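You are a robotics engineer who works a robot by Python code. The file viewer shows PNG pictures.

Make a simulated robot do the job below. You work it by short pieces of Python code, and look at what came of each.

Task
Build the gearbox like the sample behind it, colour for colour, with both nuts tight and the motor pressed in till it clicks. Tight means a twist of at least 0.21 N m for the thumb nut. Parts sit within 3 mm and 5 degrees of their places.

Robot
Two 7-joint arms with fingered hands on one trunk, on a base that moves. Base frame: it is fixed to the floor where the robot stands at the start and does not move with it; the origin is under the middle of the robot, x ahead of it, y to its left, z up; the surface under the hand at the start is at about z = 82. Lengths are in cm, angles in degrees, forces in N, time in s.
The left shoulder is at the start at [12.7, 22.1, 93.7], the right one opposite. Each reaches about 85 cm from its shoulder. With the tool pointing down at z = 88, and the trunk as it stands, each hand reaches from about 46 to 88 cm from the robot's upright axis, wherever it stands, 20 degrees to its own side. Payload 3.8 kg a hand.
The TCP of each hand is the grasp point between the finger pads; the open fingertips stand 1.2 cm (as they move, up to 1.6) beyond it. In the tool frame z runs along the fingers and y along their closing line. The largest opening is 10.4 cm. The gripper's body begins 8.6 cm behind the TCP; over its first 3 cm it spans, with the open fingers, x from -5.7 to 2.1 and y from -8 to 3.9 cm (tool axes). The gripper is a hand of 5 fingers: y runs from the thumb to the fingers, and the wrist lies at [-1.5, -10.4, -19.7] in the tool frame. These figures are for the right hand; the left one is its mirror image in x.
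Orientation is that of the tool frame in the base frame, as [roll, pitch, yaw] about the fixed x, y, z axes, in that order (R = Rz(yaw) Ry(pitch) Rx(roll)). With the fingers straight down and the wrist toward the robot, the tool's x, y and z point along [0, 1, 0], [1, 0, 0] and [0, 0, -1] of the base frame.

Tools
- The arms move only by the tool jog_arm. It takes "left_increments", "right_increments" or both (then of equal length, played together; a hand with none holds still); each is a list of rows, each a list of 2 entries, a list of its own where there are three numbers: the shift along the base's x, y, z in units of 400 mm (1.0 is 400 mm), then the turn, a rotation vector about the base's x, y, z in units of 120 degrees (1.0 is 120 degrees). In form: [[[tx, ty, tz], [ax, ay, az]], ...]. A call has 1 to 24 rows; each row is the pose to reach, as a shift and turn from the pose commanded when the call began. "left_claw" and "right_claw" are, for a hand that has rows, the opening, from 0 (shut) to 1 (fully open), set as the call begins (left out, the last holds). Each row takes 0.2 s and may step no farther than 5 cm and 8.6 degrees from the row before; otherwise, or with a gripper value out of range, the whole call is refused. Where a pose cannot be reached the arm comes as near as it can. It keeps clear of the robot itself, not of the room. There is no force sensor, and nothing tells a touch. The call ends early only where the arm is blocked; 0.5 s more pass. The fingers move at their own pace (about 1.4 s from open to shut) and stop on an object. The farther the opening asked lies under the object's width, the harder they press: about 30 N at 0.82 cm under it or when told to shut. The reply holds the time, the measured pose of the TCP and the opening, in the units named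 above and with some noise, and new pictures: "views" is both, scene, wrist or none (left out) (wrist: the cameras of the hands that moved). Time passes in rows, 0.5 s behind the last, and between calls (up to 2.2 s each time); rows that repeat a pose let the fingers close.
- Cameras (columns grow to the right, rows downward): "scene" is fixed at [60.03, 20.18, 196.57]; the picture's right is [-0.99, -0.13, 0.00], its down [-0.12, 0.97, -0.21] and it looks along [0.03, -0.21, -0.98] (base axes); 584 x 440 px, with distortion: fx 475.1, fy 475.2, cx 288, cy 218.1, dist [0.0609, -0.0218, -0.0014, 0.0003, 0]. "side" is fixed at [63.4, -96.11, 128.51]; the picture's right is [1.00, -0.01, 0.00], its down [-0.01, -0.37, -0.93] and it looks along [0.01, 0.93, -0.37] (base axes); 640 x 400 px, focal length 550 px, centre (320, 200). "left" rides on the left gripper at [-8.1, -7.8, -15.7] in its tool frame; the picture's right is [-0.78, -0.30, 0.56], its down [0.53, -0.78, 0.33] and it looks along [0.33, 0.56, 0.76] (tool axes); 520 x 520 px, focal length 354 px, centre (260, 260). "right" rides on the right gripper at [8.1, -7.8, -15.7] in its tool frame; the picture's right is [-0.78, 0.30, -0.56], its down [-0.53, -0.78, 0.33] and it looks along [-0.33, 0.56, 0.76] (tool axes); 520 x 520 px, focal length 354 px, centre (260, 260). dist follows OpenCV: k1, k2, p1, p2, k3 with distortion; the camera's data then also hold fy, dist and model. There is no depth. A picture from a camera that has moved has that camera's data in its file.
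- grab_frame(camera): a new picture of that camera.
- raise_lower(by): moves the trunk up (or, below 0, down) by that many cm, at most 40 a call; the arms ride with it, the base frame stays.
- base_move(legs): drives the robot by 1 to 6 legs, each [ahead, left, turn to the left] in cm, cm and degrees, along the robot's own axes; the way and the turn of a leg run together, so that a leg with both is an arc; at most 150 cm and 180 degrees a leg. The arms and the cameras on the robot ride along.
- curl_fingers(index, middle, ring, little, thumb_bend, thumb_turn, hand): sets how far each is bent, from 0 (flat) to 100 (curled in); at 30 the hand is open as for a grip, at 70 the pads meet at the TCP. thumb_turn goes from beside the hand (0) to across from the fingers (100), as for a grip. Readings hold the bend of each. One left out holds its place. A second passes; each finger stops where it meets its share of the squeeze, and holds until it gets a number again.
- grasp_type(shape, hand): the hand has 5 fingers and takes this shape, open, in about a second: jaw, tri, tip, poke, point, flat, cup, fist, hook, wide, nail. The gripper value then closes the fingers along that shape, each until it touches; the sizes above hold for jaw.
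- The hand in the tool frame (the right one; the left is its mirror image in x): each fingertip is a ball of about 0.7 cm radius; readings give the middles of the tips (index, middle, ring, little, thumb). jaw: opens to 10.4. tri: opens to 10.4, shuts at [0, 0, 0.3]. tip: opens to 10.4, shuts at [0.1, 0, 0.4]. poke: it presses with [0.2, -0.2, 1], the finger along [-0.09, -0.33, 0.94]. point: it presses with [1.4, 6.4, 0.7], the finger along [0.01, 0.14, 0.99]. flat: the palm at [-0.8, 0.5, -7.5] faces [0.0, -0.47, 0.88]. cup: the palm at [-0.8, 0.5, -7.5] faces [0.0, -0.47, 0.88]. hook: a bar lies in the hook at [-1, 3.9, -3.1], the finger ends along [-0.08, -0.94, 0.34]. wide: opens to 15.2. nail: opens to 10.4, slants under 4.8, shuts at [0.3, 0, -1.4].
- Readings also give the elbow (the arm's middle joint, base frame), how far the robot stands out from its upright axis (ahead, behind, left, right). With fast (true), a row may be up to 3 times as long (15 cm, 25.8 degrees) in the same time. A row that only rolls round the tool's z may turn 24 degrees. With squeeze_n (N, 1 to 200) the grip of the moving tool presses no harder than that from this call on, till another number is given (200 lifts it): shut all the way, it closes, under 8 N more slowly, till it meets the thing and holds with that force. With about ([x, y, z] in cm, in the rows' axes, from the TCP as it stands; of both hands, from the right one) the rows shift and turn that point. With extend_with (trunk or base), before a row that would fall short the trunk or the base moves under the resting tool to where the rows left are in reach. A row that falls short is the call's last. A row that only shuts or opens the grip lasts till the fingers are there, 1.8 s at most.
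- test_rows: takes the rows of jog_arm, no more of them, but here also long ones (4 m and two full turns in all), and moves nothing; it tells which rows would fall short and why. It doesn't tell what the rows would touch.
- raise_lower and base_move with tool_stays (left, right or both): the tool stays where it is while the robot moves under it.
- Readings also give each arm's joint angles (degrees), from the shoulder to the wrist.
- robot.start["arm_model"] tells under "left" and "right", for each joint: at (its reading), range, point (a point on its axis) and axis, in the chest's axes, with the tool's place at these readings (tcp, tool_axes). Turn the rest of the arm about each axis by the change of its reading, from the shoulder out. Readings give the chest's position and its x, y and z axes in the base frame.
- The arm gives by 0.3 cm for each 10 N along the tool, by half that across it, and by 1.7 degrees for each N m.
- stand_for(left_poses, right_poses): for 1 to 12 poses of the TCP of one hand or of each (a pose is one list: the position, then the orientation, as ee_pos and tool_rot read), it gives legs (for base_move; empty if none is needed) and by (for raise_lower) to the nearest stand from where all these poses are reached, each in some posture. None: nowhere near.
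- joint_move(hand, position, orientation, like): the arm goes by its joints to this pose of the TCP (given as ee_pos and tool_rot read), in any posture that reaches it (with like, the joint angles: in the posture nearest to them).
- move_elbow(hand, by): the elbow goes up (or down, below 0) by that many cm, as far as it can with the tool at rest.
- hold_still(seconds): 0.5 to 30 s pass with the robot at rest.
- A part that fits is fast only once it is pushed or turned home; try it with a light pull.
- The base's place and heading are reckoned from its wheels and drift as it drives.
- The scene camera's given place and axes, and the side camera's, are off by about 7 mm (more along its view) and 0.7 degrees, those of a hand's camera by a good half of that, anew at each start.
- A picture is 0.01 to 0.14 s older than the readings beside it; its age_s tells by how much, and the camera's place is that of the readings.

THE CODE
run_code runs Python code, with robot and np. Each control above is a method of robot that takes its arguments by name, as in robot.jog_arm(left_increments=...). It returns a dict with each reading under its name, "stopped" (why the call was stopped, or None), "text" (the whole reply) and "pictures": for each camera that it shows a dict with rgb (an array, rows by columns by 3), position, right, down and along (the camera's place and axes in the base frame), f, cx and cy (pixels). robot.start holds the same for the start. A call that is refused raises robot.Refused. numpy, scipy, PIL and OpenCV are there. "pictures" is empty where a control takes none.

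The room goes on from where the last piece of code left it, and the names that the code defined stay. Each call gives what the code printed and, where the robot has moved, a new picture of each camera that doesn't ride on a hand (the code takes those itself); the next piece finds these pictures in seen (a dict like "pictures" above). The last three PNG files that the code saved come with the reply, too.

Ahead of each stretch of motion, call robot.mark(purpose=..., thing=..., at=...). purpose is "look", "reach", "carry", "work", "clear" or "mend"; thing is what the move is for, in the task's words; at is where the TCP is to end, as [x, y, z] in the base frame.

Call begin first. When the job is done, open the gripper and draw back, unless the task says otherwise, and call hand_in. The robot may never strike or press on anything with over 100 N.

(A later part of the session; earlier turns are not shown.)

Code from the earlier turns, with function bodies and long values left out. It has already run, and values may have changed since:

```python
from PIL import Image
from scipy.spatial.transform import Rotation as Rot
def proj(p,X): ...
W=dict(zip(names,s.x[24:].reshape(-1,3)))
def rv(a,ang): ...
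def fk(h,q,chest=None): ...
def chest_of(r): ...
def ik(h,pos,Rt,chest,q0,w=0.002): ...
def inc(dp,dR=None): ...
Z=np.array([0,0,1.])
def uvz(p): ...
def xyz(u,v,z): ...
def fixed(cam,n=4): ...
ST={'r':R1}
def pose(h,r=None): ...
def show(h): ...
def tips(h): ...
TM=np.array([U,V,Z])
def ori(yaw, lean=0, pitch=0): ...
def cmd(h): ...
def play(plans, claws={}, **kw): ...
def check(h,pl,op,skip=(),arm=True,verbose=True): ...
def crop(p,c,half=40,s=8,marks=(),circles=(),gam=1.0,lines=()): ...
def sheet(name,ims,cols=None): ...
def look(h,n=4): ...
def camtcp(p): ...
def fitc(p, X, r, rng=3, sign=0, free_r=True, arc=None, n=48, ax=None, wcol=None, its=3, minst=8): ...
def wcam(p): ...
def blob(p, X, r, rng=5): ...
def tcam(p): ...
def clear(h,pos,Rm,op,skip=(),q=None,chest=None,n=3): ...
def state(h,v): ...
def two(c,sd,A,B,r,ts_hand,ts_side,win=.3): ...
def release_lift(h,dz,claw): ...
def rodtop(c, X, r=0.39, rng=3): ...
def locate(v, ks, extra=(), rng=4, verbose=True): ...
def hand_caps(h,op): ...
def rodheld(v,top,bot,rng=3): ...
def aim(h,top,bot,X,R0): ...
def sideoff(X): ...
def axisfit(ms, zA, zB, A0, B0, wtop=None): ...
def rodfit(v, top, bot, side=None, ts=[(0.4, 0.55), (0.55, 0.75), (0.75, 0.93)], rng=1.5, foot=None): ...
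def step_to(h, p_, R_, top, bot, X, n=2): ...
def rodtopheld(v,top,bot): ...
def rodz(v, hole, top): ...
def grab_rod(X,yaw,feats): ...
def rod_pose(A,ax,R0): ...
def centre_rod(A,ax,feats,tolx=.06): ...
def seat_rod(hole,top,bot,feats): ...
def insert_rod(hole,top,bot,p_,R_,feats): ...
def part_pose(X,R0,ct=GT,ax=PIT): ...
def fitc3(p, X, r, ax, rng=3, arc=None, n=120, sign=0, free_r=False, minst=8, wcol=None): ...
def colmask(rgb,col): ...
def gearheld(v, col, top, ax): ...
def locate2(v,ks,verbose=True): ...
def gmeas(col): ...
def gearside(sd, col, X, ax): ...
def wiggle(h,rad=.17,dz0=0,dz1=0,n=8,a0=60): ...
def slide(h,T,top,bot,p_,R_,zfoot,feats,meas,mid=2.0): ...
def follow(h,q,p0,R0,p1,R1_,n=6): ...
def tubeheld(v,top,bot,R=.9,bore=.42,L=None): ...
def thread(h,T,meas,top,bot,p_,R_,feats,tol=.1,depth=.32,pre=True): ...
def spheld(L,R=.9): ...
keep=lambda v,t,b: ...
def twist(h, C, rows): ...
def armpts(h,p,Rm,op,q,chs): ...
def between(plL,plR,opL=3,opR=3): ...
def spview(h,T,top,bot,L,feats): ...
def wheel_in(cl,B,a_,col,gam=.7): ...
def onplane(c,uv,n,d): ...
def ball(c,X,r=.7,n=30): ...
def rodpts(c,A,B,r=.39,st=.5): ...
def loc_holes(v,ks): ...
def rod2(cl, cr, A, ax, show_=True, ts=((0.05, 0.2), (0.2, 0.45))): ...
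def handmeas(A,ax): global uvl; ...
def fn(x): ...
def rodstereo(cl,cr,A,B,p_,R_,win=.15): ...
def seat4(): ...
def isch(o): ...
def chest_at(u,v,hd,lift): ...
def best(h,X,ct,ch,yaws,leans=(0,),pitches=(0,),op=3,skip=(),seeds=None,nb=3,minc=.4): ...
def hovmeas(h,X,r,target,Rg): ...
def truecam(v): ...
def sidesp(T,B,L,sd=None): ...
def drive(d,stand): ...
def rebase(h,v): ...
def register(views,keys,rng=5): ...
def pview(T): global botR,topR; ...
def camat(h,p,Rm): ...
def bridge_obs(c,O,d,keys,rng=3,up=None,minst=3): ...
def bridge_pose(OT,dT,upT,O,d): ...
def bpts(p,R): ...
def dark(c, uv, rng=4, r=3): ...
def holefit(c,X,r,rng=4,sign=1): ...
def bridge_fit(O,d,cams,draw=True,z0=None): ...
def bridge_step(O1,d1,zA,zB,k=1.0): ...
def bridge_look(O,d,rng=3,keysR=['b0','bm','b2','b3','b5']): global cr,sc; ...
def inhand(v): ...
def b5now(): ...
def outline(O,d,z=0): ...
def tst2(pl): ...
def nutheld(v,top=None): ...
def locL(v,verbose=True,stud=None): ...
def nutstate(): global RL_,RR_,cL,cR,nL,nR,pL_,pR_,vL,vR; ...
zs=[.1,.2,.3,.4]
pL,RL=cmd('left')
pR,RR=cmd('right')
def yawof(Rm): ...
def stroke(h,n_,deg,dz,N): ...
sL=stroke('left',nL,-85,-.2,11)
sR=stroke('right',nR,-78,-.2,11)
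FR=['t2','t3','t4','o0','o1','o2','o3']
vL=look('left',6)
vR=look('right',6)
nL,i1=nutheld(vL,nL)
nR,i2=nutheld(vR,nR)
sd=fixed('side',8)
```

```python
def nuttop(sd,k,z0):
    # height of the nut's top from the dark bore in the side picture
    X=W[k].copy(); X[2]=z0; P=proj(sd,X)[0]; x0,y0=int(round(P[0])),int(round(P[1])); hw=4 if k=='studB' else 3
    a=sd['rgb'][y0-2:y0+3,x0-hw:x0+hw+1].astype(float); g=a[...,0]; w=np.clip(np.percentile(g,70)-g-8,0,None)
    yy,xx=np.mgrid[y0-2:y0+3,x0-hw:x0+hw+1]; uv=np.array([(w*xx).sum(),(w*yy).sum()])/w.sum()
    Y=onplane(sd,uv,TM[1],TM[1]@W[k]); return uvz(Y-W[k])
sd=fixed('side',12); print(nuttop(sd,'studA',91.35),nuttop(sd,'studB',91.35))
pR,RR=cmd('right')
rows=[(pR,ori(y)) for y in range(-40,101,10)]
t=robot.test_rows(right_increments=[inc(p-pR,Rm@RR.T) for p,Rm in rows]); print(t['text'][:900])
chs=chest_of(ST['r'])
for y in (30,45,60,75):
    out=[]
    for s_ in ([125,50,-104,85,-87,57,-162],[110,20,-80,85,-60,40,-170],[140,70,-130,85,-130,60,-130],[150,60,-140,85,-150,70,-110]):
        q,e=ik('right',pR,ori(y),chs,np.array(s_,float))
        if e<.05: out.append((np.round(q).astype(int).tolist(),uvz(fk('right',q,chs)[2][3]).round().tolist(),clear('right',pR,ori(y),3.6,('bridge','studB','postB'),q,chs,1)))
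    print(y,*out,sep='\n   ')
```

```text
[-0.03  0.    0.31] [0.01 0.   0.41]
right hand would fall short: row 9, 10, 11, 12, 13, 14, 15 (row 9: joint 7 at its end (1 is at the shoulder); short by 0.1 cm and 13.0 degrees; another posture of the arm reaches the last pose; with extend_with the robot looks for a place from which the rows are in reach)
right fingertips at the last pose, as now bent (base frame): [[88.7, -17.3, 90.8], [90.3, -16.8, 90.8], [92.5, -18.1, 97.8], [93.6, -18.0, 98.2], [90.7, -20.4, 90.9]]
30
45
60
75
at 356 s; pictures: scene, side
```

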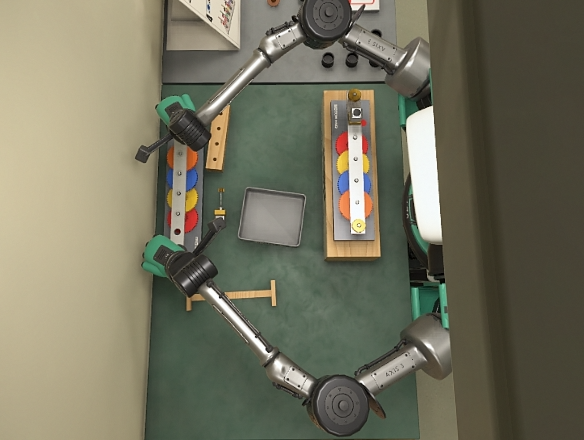

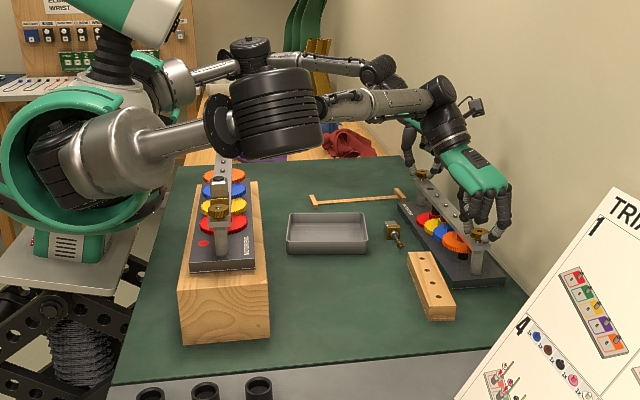

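```python
cL,pL_,RL_=locate2(vL,['t1','t2','t3']); cR,pR_,RR_=locate2(vR,['t3','t4','o0','o1','o2'])
print('nutL',uvz(pL_+RL_@nL-W['studA']),'nutR',uvz(pR_+RR_@nR-W['studB']))
print(uvz(cmd('left')[0]),uvz(cmd('right')[0]))
def rolls(p,y0,y1,step=17):
    N=2
    while True:
        w=np.ones(N); w[0]=.55; w[-1]=.55
        if abs(y1-y0)/w.sum()<=step: break
        N+=1
    return [(p,ori(y0+(y1-y0)*k)) for k in np.cumsum(w)/w.sum()]
def rollsN(p,y0,y1,N):
    w=np.ones(N); w[0]=.55; w[-1]=.55
    return [(p,ori(y0+(y1-y0)*k)) for k in np.cumsum(w)/w.sum()]
a=rollsN(cmd('left')[0],-30,56,7); b=rollsN(cmd('right')[0],-58,23,7)
check('left',a,3.6,skip=('bridge','studA','postA')); check('right',b,3.6,skip=('bridge','studB','postB')); between(a,b,3.6,3.6)
a=rollsN(cmd('left')[0],56,-60,8); b=rollsN(cmd('right')[0],23,-60,8); between(a,b,3.6,3.6)
```

```text
skip t2 0.35 [-0.   -0.09  0.  ]
skip t3 0.41 [ 0.   -0.09  0.  ]
located [86.85 -0.69 91.41] true-cmd [ 0.12 -0.09  0.21] rot [ 0.17 -0.46  0.26] res 0.02
skip t4 0.53 [-0.07 -0.    0.  ]
located [ 86.93 -29.81  91.44] true-cmd [0.07 0.1  0.22] rot [-0.09 -0.06 -0.17] res 0.49
nutL [ 0.03 -0.05  0.38] nutR [-0.07 -0.08  0.4 ]
[86.73 -0.6  91.2 ] [ 86.86 -29.91  91.22]
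rows 7 ik err 0.0 q end [ 119.    9. -106.   64.   74.  -96.  107.] worst [(1.67, 'wall', 'middle', 1), (1.72, 'wall', 'middle', 0), (1.89, 'wall', 'middle', 2)]
rows 7 ik err 0.0 q end [ 120.   50. -104.   85.  -88.   53. -166.] worst [(1.53, 'wall', 'middle', 5), (1.6, 'wall', 'middle', 4), (1.6, 'wall', 'middle', 6)]
between arms (3.9, 'cam', 'cam', 3)
between arms (4.9, 'cam', 'cam', 2)
at 356 s; pictures: none, as the robot has not moved
```

```python
PA=xyz(86.82,-.59,91.3); PB=xyz(86.80,-29.74,91.3)
TURN={'left':85.,'right':78.}
def back(yL,yR,N=6,op=.36):
    pl={}
    for h,P,y in(('left',PA,yL),('right',PB,yR)):
        if y is None: continue
        p0,R0=cmd(h); y0=yawof(R0); first=[(p0,R0)]
        if np.linalg.norm(p0-P)>.01: first.append((P,ori(y0)))
        pl[h]=first+rollsN(P,y0,y,N)
    return play(pl,{h:op for h in pl})
def fwd(yL,yR,N=7,sq=10,push=0):
    pl={}
    for h,y in(('left',yL),('right',yR)):
        if y is None: continue
        p0,R0=cmd(h); y0=yawof(R0); P=p0-[0,0,push]; pl[h]=[(p0,R0)]+([(P,R0)] if push else [])+rollsN(P,y0,y,N); TURN[h]+=y0-y
    return play(pl,{h:0 for h in pl},squeeze_n=sq)
r=back(56,23); show('left'); show('right')
vL=look('left',6); vR=look('right',6); cL,pL_,RL_=locL(vL); cR,pR_,RR_=locate2(vR,FR)
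ims=[]
for v in(vL,vR):
    t=tcam(v); ims.append(crop(t,proj(t,[0,0,.3])[0],60,6,[proj(t,[0,0,0])[0]],[],.7))
sheet('a.png',ims); sd=fixed('side',12); print(nuttop(sd,'studA',91.35),nuttop(sd,'studB',91.35))
sheet('c.png',[crop(sd,proj(sd,W[k]+[0,0,.5])[0],24,15,[proj(sd,W[k])[0]],[],.7) for k in('studA','studB')])
```

```text
left t 359.9 uvz [86.88 -1.14 91.34] rot [-179.9, 0.1, 153.6] open 3.72 elbow uvz [ 56.9   14.97 113.3 ] q [122.3, 8.6, -108.9, 64.0, 77.8, -95.1, 107.5]
right t 359.9 uvz [ 86.68 -30.04  91.24] rot [179.9, -0.1, 120.4] open 3.71 elbow uvz [ 48.9  -51.69 111.  ] q [122.6, 50.8, -105.9, 86.8, -87.4, 52.5, -165.4]
skip t1 0.43460400629786006
located [87.   -0.73 91.32] true-cmd [ 0.18 -0.14  0.02] rot [-0.04  0.16  0.15] res 0.05
skip t2 0.53 [0.03 0.05 0.  ]
skip t4 1.02 [-0.18 -0.01  0.  ]
skip o3 0.37 0.3 15
located [ 86.91 -29.7   91.22] true-cmd [ 0.11  0.04 -0.08] rot [ 0.29 -0.11 -0.03] res 0.46
[-0.41  0.    0.23] [0.01 0.   0.41]
at 360 s; pictures: scene, side, a.png, c.png
```

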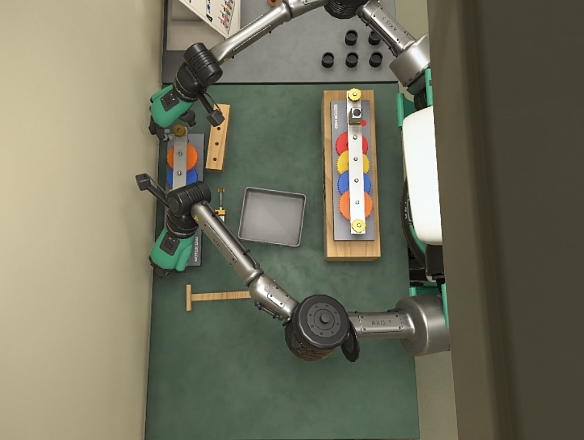

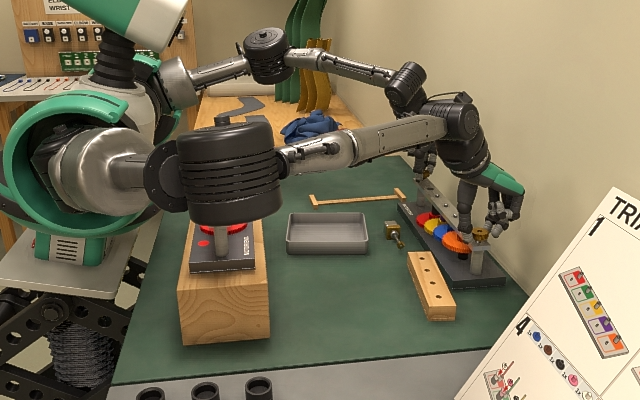

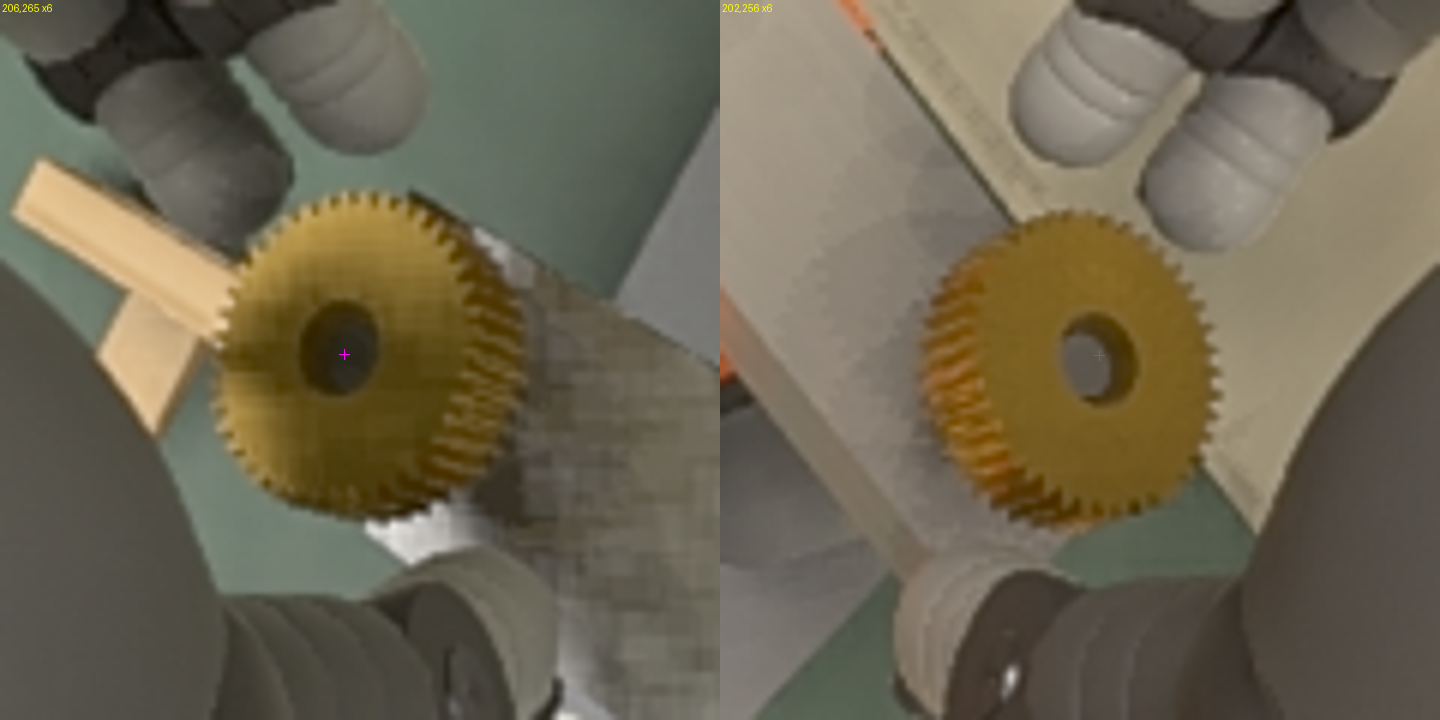

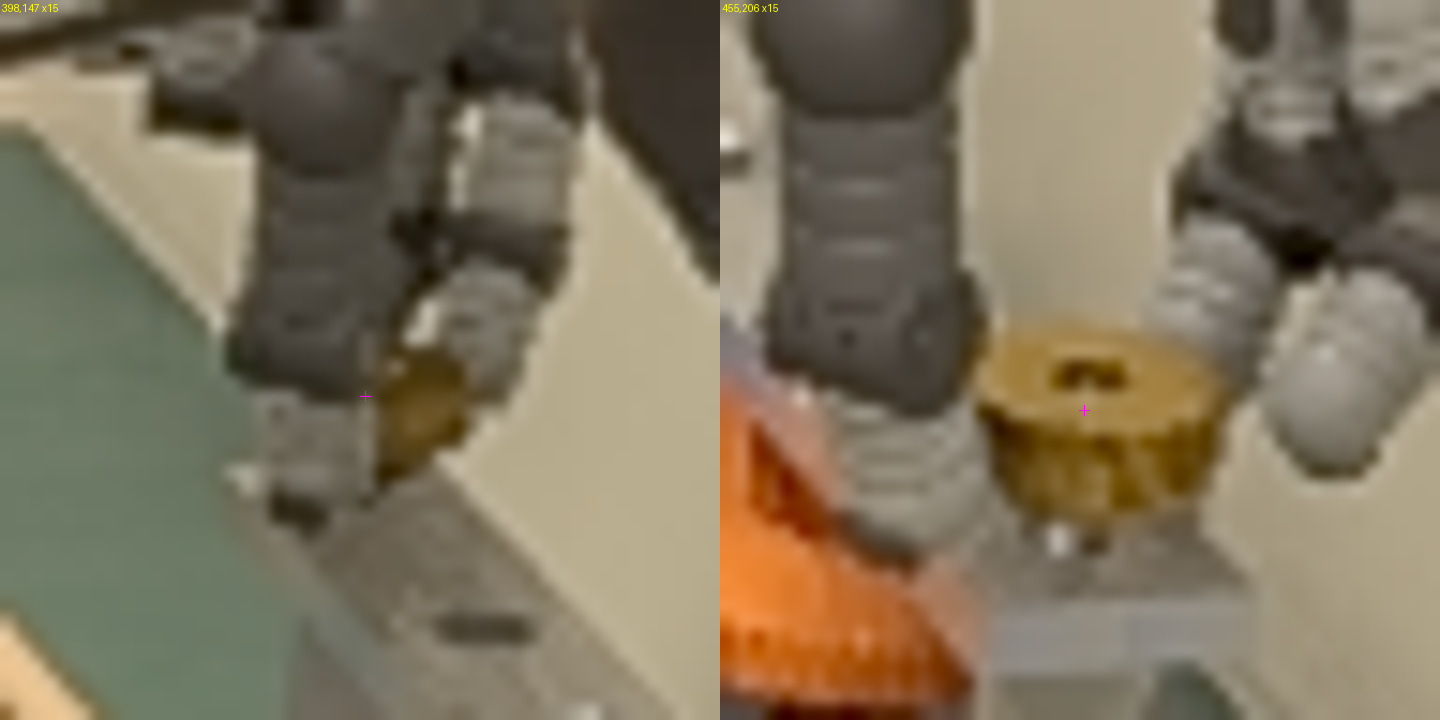

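```python
PA=xyz(86.80,-.56,91.3); 
LOG=[]
def sinkview(name='a.png'):
    global vL,vR,sd
    vL=look('left',6); vR=look('right',6); sd=fixed('side',12)
    a,b=nuttop(sd,'studA',ZN[0]),nuttop(sd,'studB',ZN[1]); LOG.append((dict(TURN),a,b,vL,vR,sd)); print(TURN,'side',a,b)
    ims=[crop(tcam(v),proj(tcam(v),[0,0,.3])[0],38,10,[],[],.7) for v in(vL,vR)]; sheet(name,ims)
    sheet('c.png',[crop(sd,proj(sd,W[k]+[0,0,.5])[0],24,15,[proj(sd,W[k])[0]],[],.7) for k in('studA','studB')])
ZN=[91.3,91.3]
r=fwd(-60,-60,N=8,push=.13); show('left'); show('right'); tips('left'); tips('right'); sinkview()
```

```text
left t 363.2 uvz [86.94 -1.01 91.26] rot [-180.0, 0.2, 37.4] open 2.04 elbow uvz [ 55.31  26.13 108.01] q [109.3, 31.4, -88.9, 68.2, 108.5, -61.3, -26.8]
right t 363.2 uvz [ 86.67 -29.96  91.18] rot [-180.0, -0.2, 37.4] open 1.93 elbow uvz [ 54.38 -42.13 114.38] q [125.4, 28.2, -113.4, 76.9, -104.7, 91.6, -74.3]
[[-0.95, 1.76, 0.31], [0.95, 1.66, 0.34], [2.46, -0.47, -6.63], [3.66, -0.44, -6.96], [-0.13, -1.79, 0.26]] [62.0, 63.0, 100.0, 100.0, 63.0, 100.0]
[[0.85, 1.56, 0.49], [-0.95, 1.57, 0.34], [-2.49, -0.53, -6.56], [-3.7, -0.49, -6.98], [-0.04, -1.91, 0.28]] [64.0, 63.0, 100.0, 100.0, 62.0, 100.0]
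{'left': 201.0, 'right': 161.0} side [0.38 0.   0.31] [0.01 0.   0.38]
at 363 s; pictures: scene, side, a.png, c.png
```

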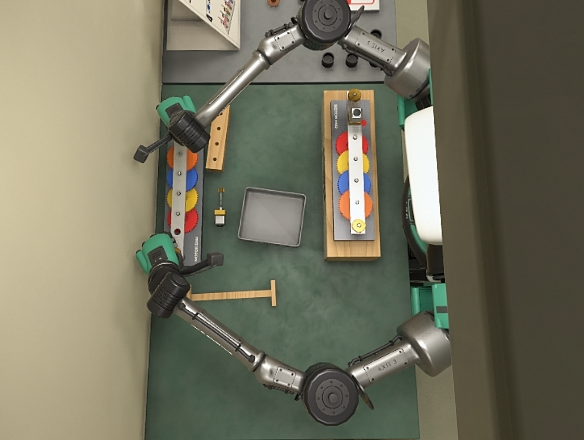

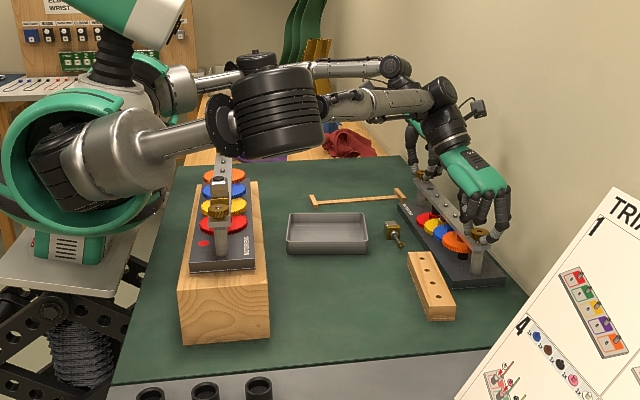

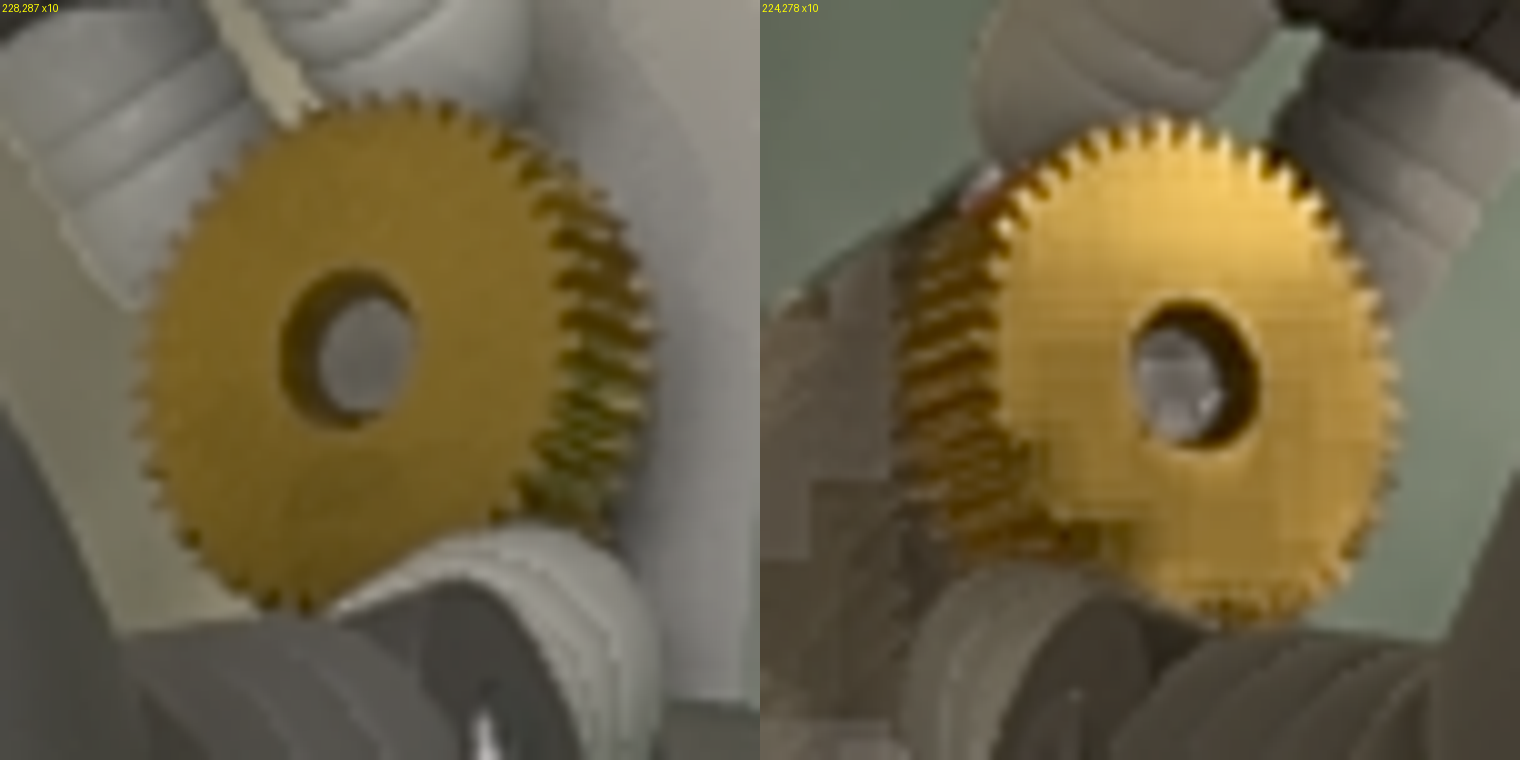

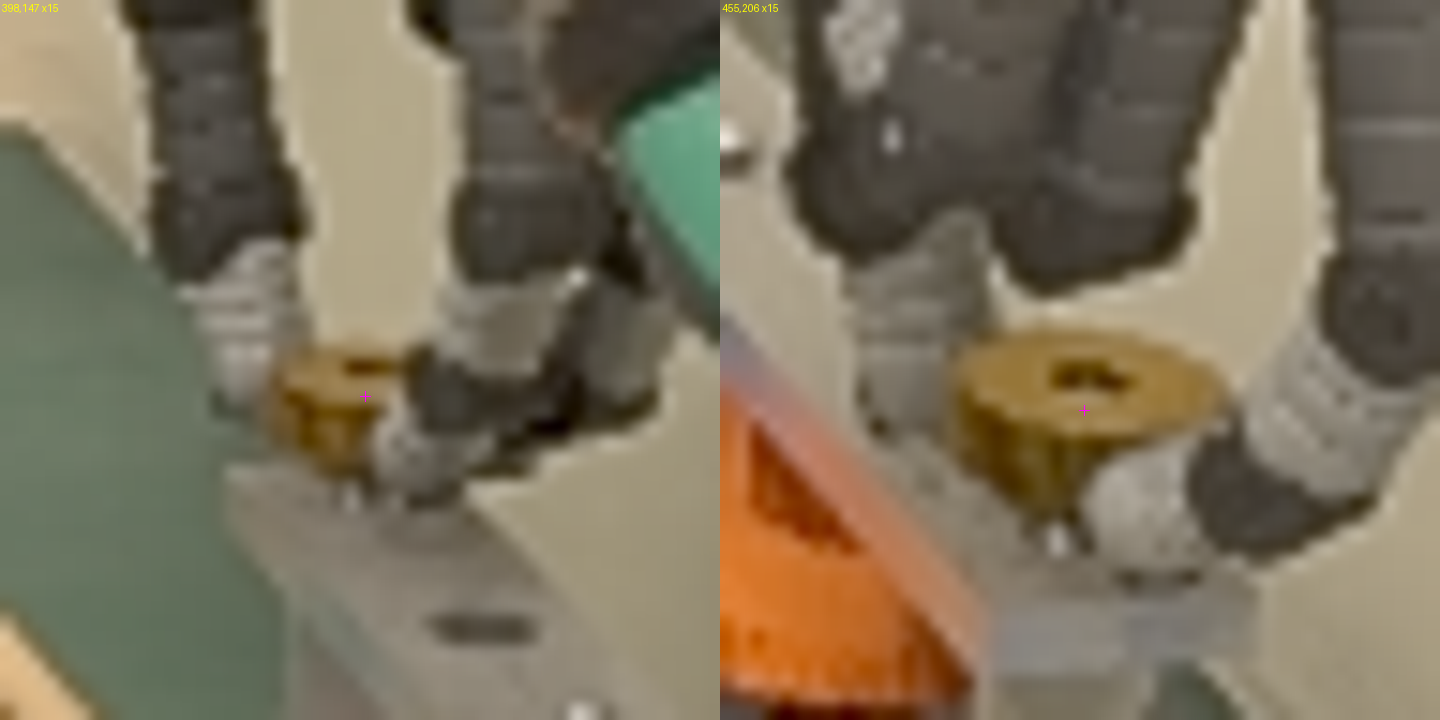

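```python
def lag(h):
    return round(yawof(pose(h)[1])-yawof(cmd(h)[1]),2)
PA=xyz(86.80,-.56,91.2); PB=xyz(86.80,-29.74,91.2)
def cycle(yL=(48,-42),yR=(24,-60),sq=10,N=5):
    r=back(yL and yL[0],yR and yR[0],N=N,op=.34)
    if r.get('stopped'): return False
    r=fwd(yL and yL[1],yR and yR[1],N=N,sq=sq)
    if r.get('stopped'): return False
    sd=fixed('side',8); a,b=nuttop(sd,'studA',ZN[0]),nuttop(sd,'studB',ZN[1])
    print(r['time_s'],{k:round(v) for k,v in TURN.items()},a,b,'lag',lag('left'),lag('right'),'open',r['left_opening'],r['right_opening'],'z',round(pose('left')[0][2]-cmd('left')[0][2],2),round(pose('right')[0][2]-cmd('right')[0][2],2))
    LOG.append((dict(TURN),a,b,None,None,sd))
    return abs(b[0])<.15
r=back(48,24,N=6,op=.34); r=fwd(-42,-60,N=5); print(lag('left'),lag('right'),r['time_s'])
for i in range(2):
    if not cycle(): break
sinkview(); show('left'); show('right')
```

```text
0.05 0.15 369.3
374.5 {'left': 381, 'right': 329} [-0.02  0.    0.39] [-0.02  0.    0.35] lag 0.05 -0.05 open 1.97 2.09 z -0.03 -0.01
379.5 {'left': 471, 'right': 413} [-0.02  0.    0.39] [-0.01  0.    0.32] lag -0.05 -0.15 open 1.95 1.86 z 0.01 -0.01
{'left': 471.0, 'right': 413.0} side [-0.02  0.    0.39] [-0.01  0.    0.32]
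left t 379.5 uvz [86.89 -0.92 91.21] rot [179.6, 0.0, 55.5] open 1.95 elbow uvz [ 54.15  27.6  110.35] q [116.8, 34.6, -99.2, 78.6, 99.4, -52.5, 1.3]
right t 379.5 uvz [ 86.65 -30.07  91.19] rot [179.8, 0.1, 37.4] open 1.86 elbow uvz [ 54.26 -42.04 114.71] q [127.1, 27.9, -115.1, 77.3, -103.4, 91.2, -74.1]
at 380 s; pictures: scene, side, a.png, c.png
```

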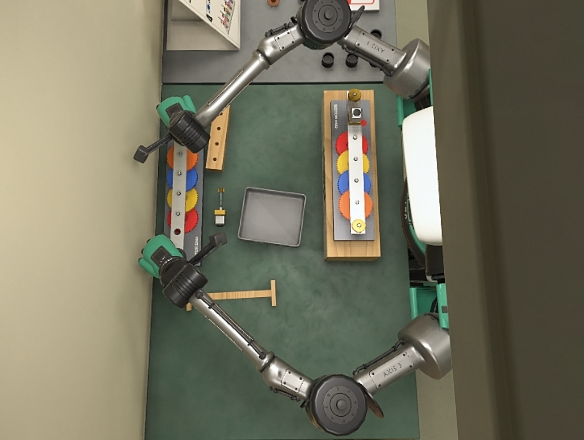

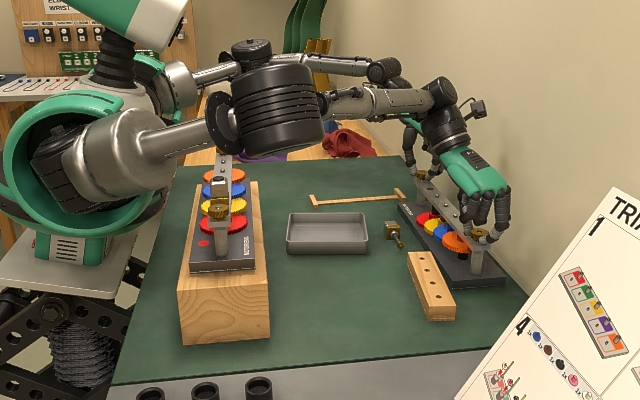

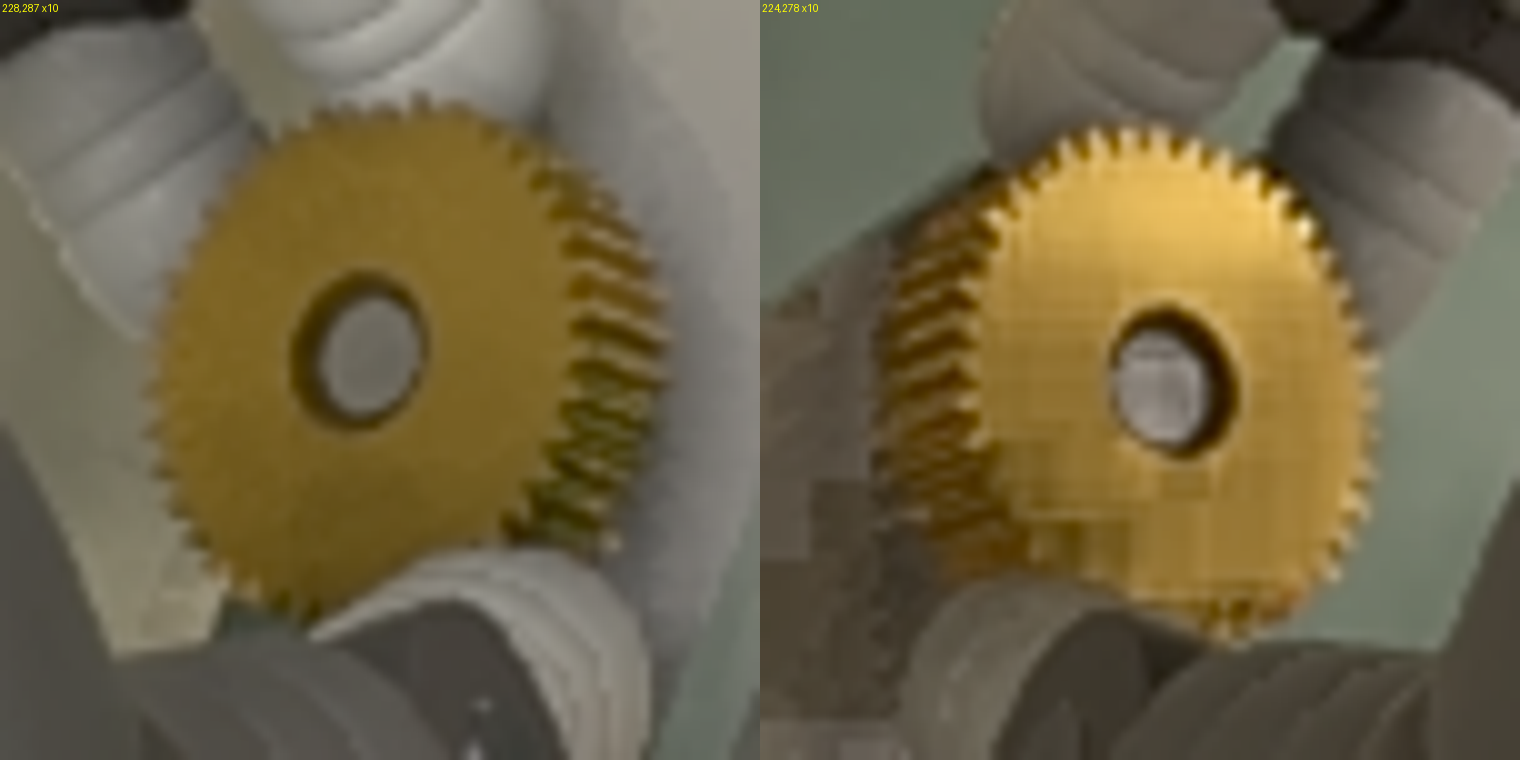

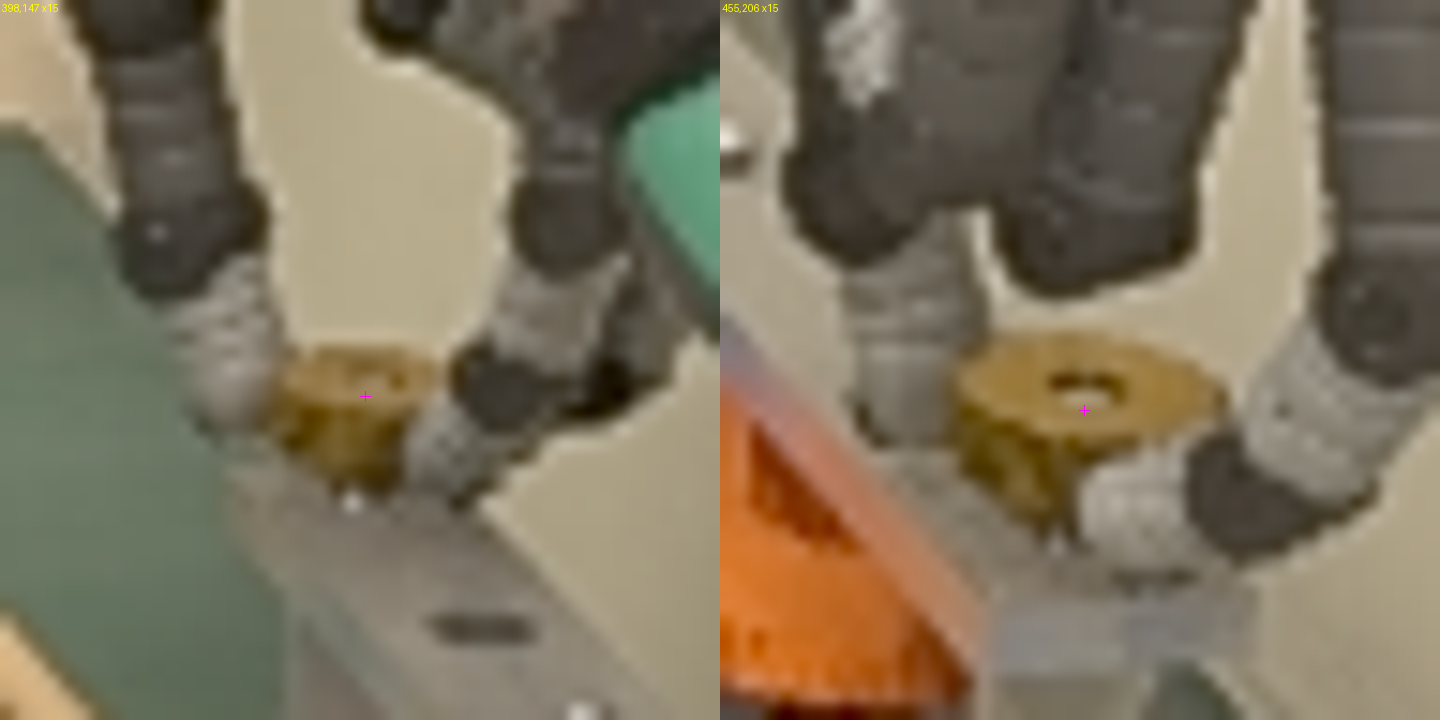

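```python
def studdepth(v,show_=False):
    t=tcam(v); X0=blob(t,np.array([0,0,.05]),.42,6) if 0 else np.array([0,0,.05])
    # bore: edge of the yellow face
    rgb=t['rgb'].astype(float); yel=(rgb[...,0]-rgb[...,2])/(rgb[...,0]+rgb[...,2]+20)
    t2=dict(t); t2['rgb']=np.repeat((rgb[...,0]-rgb[...,2])[...,None],3,2)*2
    fo=fitc(t2,X0,.42,rng=4,sign=1,ax=[0,0,1],minst=2,free_r=False)
    fo=fitc(t2,fo['X'],.42,rng=1.5,sign=1,ax=[0,0,1],minst=2,free_r=True)
    t3=dict(t); t3['rgb']=np.repeat(rgb[...,2:3],3,2)
    fs=fitc(t3,fo['X']+[0,0,.1],.32,rng=2.5,sign=-1,ax=[0,0,1],minst=2,free_r=True)
    a=proj(t,fo['X'])[0]; b=proj(t,fo['X']+[0,0,1])[0]-a; d=float((fs['uv']-a)@b/(b@b))
    return round(d,3),round(fo['r'],3),round(fs['r'],3),np.round(fo['X'],2),crop(t,a,14,20,[a,fs['uv']],[fo['pts'],fs['pts']],.7)
ims=[]
for L in LOG:
    if L[3] is None: continue
    for v in L[3:5]:
        o=studdepth(v); print(L[0],v['h'],o[:4]); ims.append(o[4])
sheet('a.png',ims,2)
```

```text
{'left': 201.0, 'right': 161.0} left (0.206, np.float64(0.423), np.float64(0.3), array([0.03, 0.16, 0.05]))
{'left': 201.0, 'right': 161.0} right (0.194, np.float64(0.416), np.float64(0.296), array([-0.16,  0.08,  0.05]))
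{'left': 471.0, 'right': 413.0} left (0.106, np.float64(0.417), np.float64(0.301), array([-0.04,  0.11,  0.05]))
{'left': 471.0, 'right': 413.0} right (0.108, np.float64(0.415), np.float64(0.298), array([-0.04, -0.03,  0.05]))
at 380 s; pictures: a.png
```

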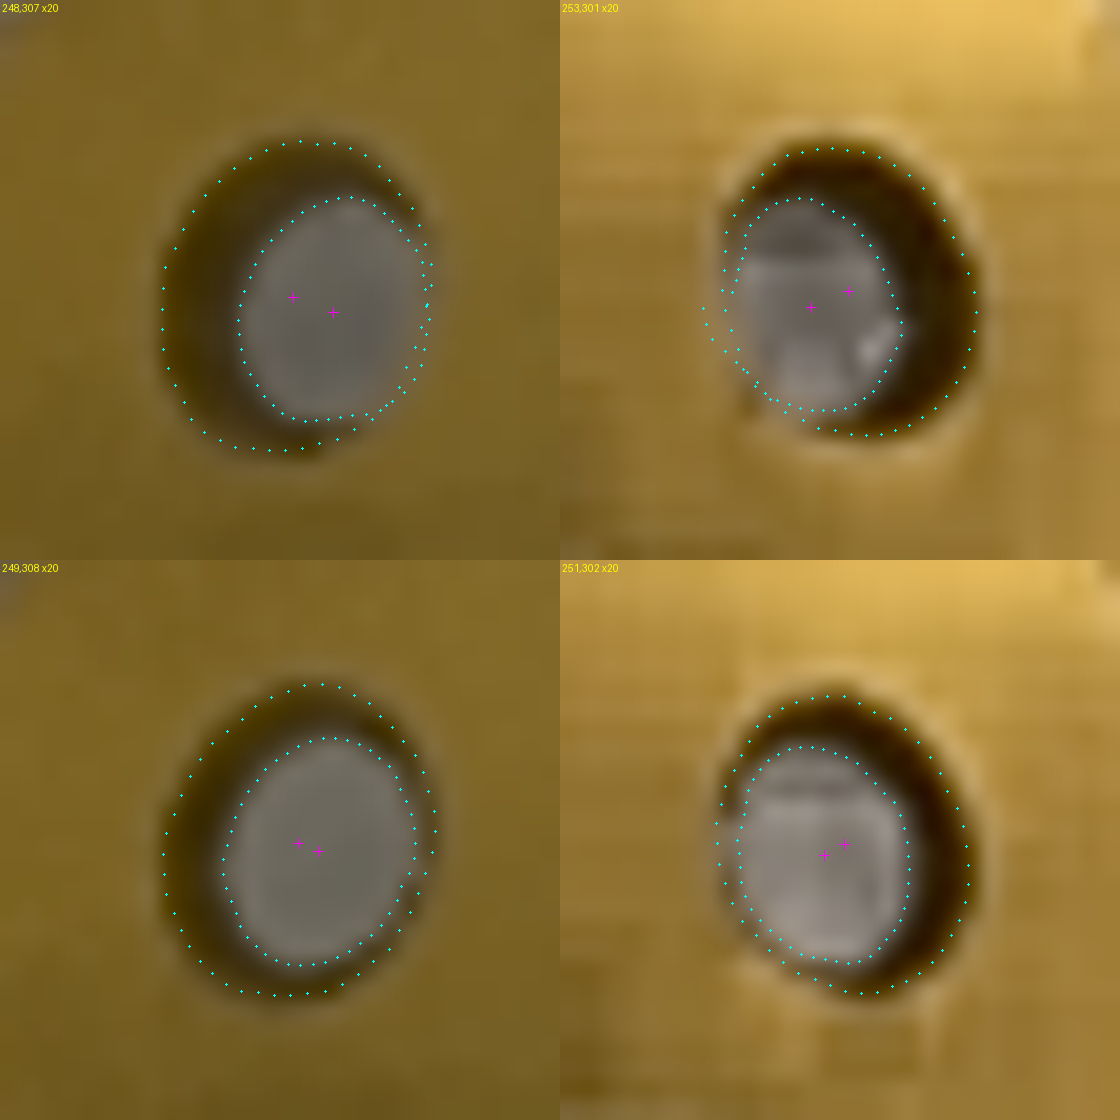

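```python
DEP=[(.106,.108)]
PA=xyz(86.80,-.56,91.12); PB=xyz(86.80,-29.74,91.12)
def cyc(yL=(48,-42),yR=(24,-60),sq=10,N=5):
    global vL,vR
    r=back(yL and yL[0],yR and yR[0],N=N,op=.34)
    if r.get('stopped'): return None
    r=fwd(yL and yL[1],yR and yR[1],N=N,sq=sq)
    if r.get('stopped'): return None
    return gauge()
def gauge():
    global vL,vR
    r=ST['r']; vL=look('left',6); vR=look('right',6); a=studdepth(vL); b=studdepth(vR); DEP.append((a[0],b[0]))
    print(r['time_s'],{k:round(v) for k,v in TURN.items()},'depth',a[0],b[0],'r',a[1],a[2],b[1],b[2],'lag',lag('left'),lag('right'),'tips x',np.array(r['left_fingertips'])[[0,1,4],0],np.array(r['right_fingertips'])[[0,1,4],0])
    sheet('b.png',[a[4],b[4]])
    return np.array(DEP[-2])-np.array(DEP[-1])
for i in range(4):
    d=cyc()
    if d is None or d.min()<.014: break
sinkview()
```

```text
384.9 {'left': 561, 'right': 497} depth 0.074 0.094 r 0.412 0.303 0.416 0.305 lag 0.05 -0.15 tips x [-0.84  0.93  0.  ] [ 0.91 -0.93 -0.17]
{'left': 561.0, 'right': 497.0} side [0.06 0.   0.33] [-0.02  0.    0.32]
at 385 s; pictures: scene, side, b.png, a.png, c.png
```

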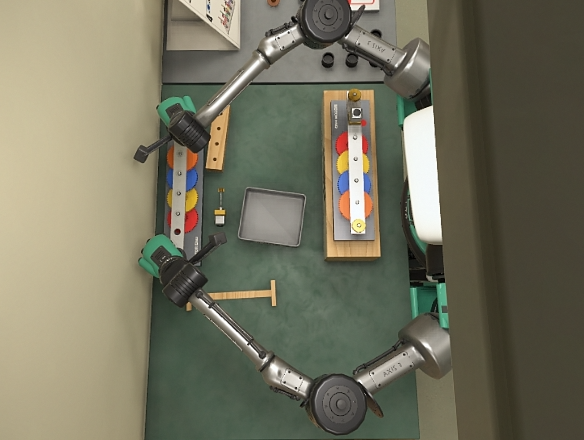

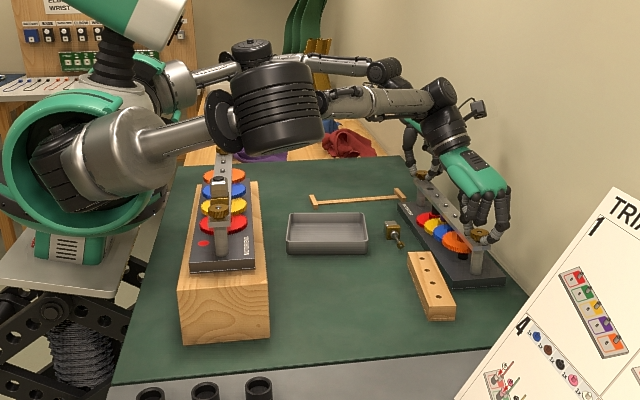

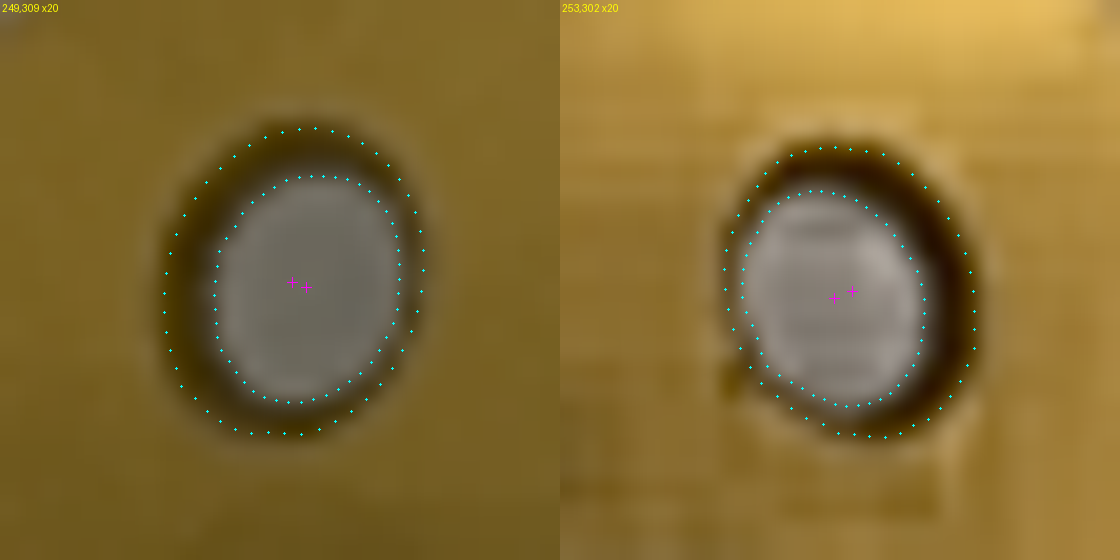

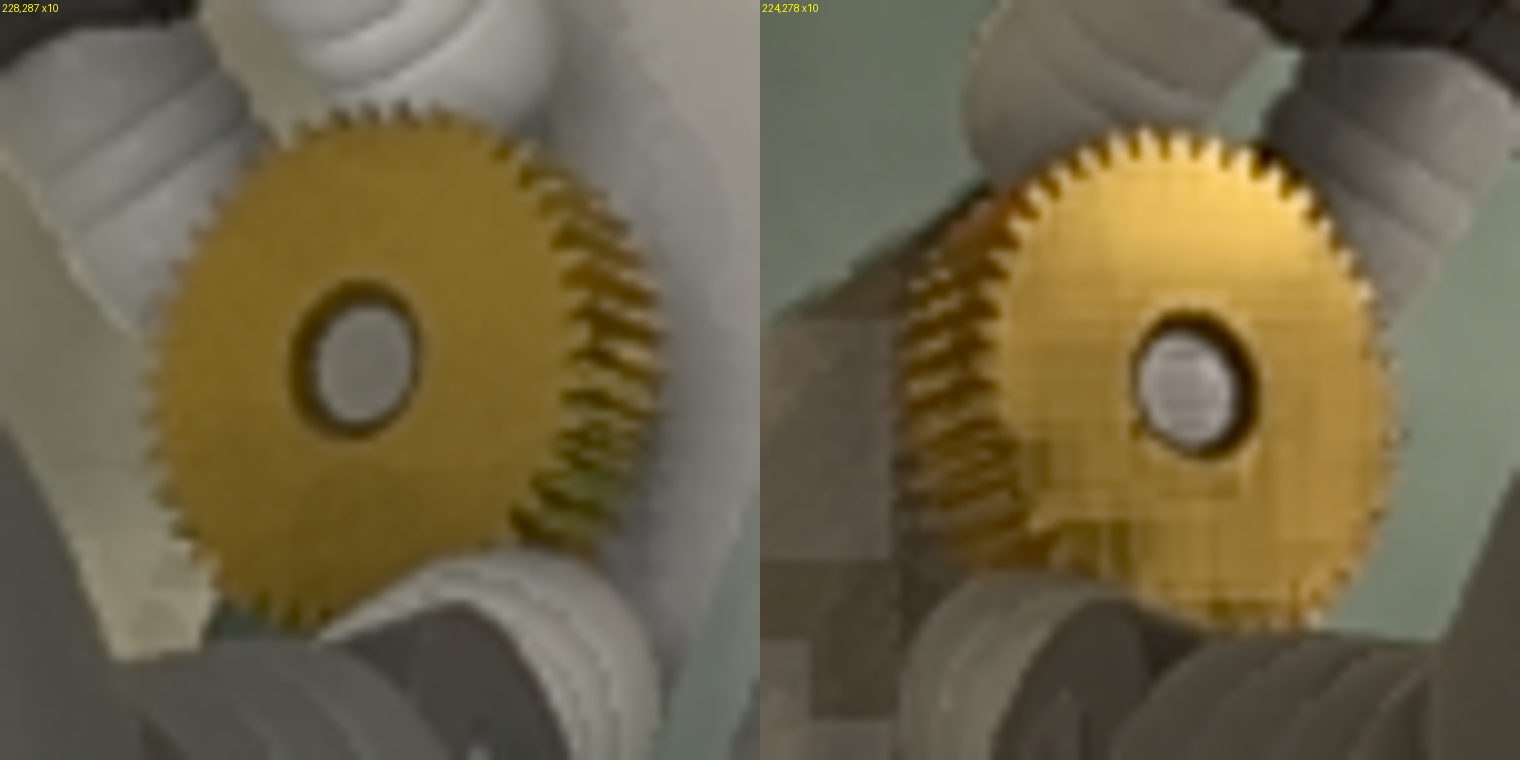

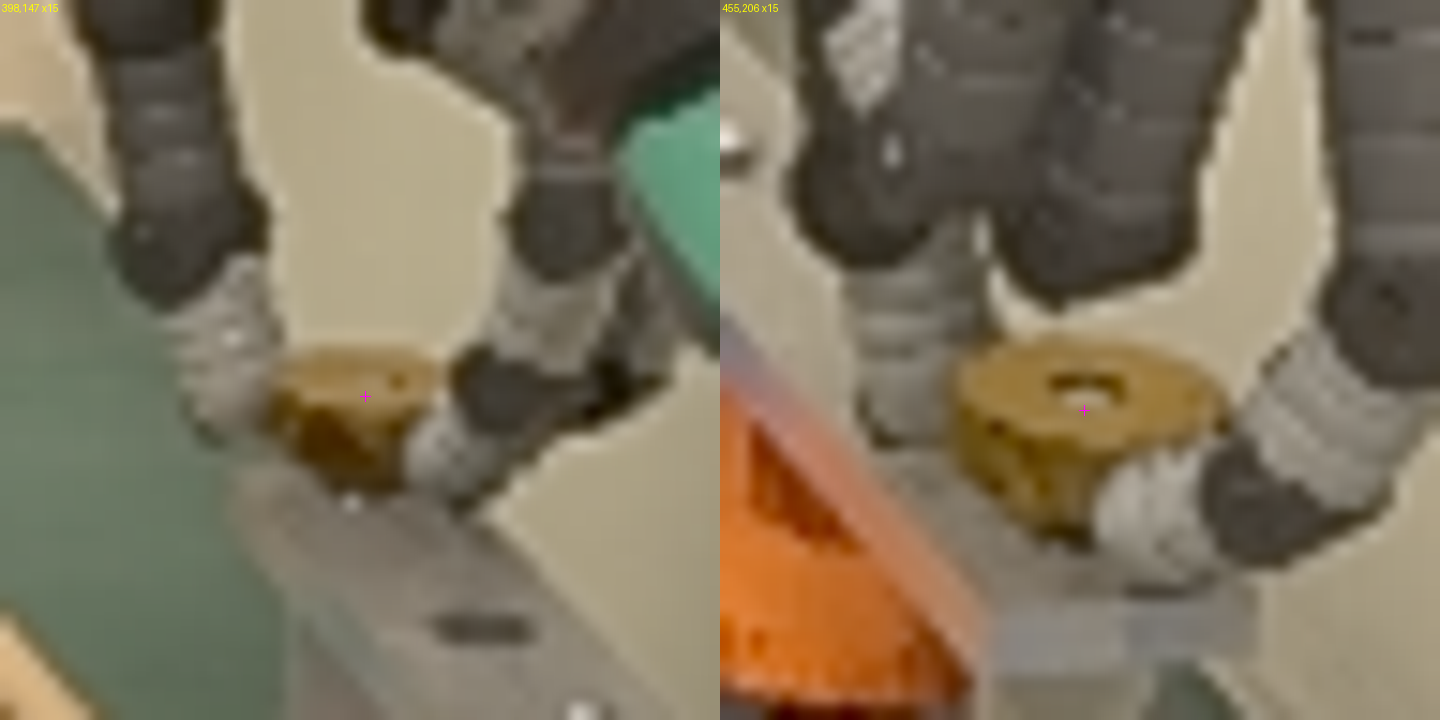

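```python
for i in range(3):
    d=cyc()
    if d is None or max(lag('left'),lag('right'))>.35 or (np.array(DEP[-3])-np.array(DEP[-1])).min()<.022: break
sinkview()
```

```text
390.4 {'left': 651, 'right': 581} depth 0.049 0.062 r 0.414 0.308 0.415 0.305 lag -0.15 -0.25 tips x [-0.92  0.86 -0.16] [ 0.98 -0.93  0.05]
395.6 {'left': 741, 'right': 665} depth 0.027 0.05 r 0.416 0.309 0.414 0.309 lag -0.15 -0.35 tips x [-0.86  0.96 -0.12] [ 0.93 -0.9  -0.26]
400.7 {'left': 831, 'right': 749} depth 0.009 0.037 r 0.409 0.31 0.417 0.313 lag 0.05 -0.15 tips x [-0.93  0.92 -0.01] [ 0.84 -0.81 -0.22]
{'left': 831.0, 'right': 749.0} side [ 0.02 -0.    0.22] [-0.04  0.    0.27]
at 401 s; pictures: scene, side, b.png, a.png, c.png
```

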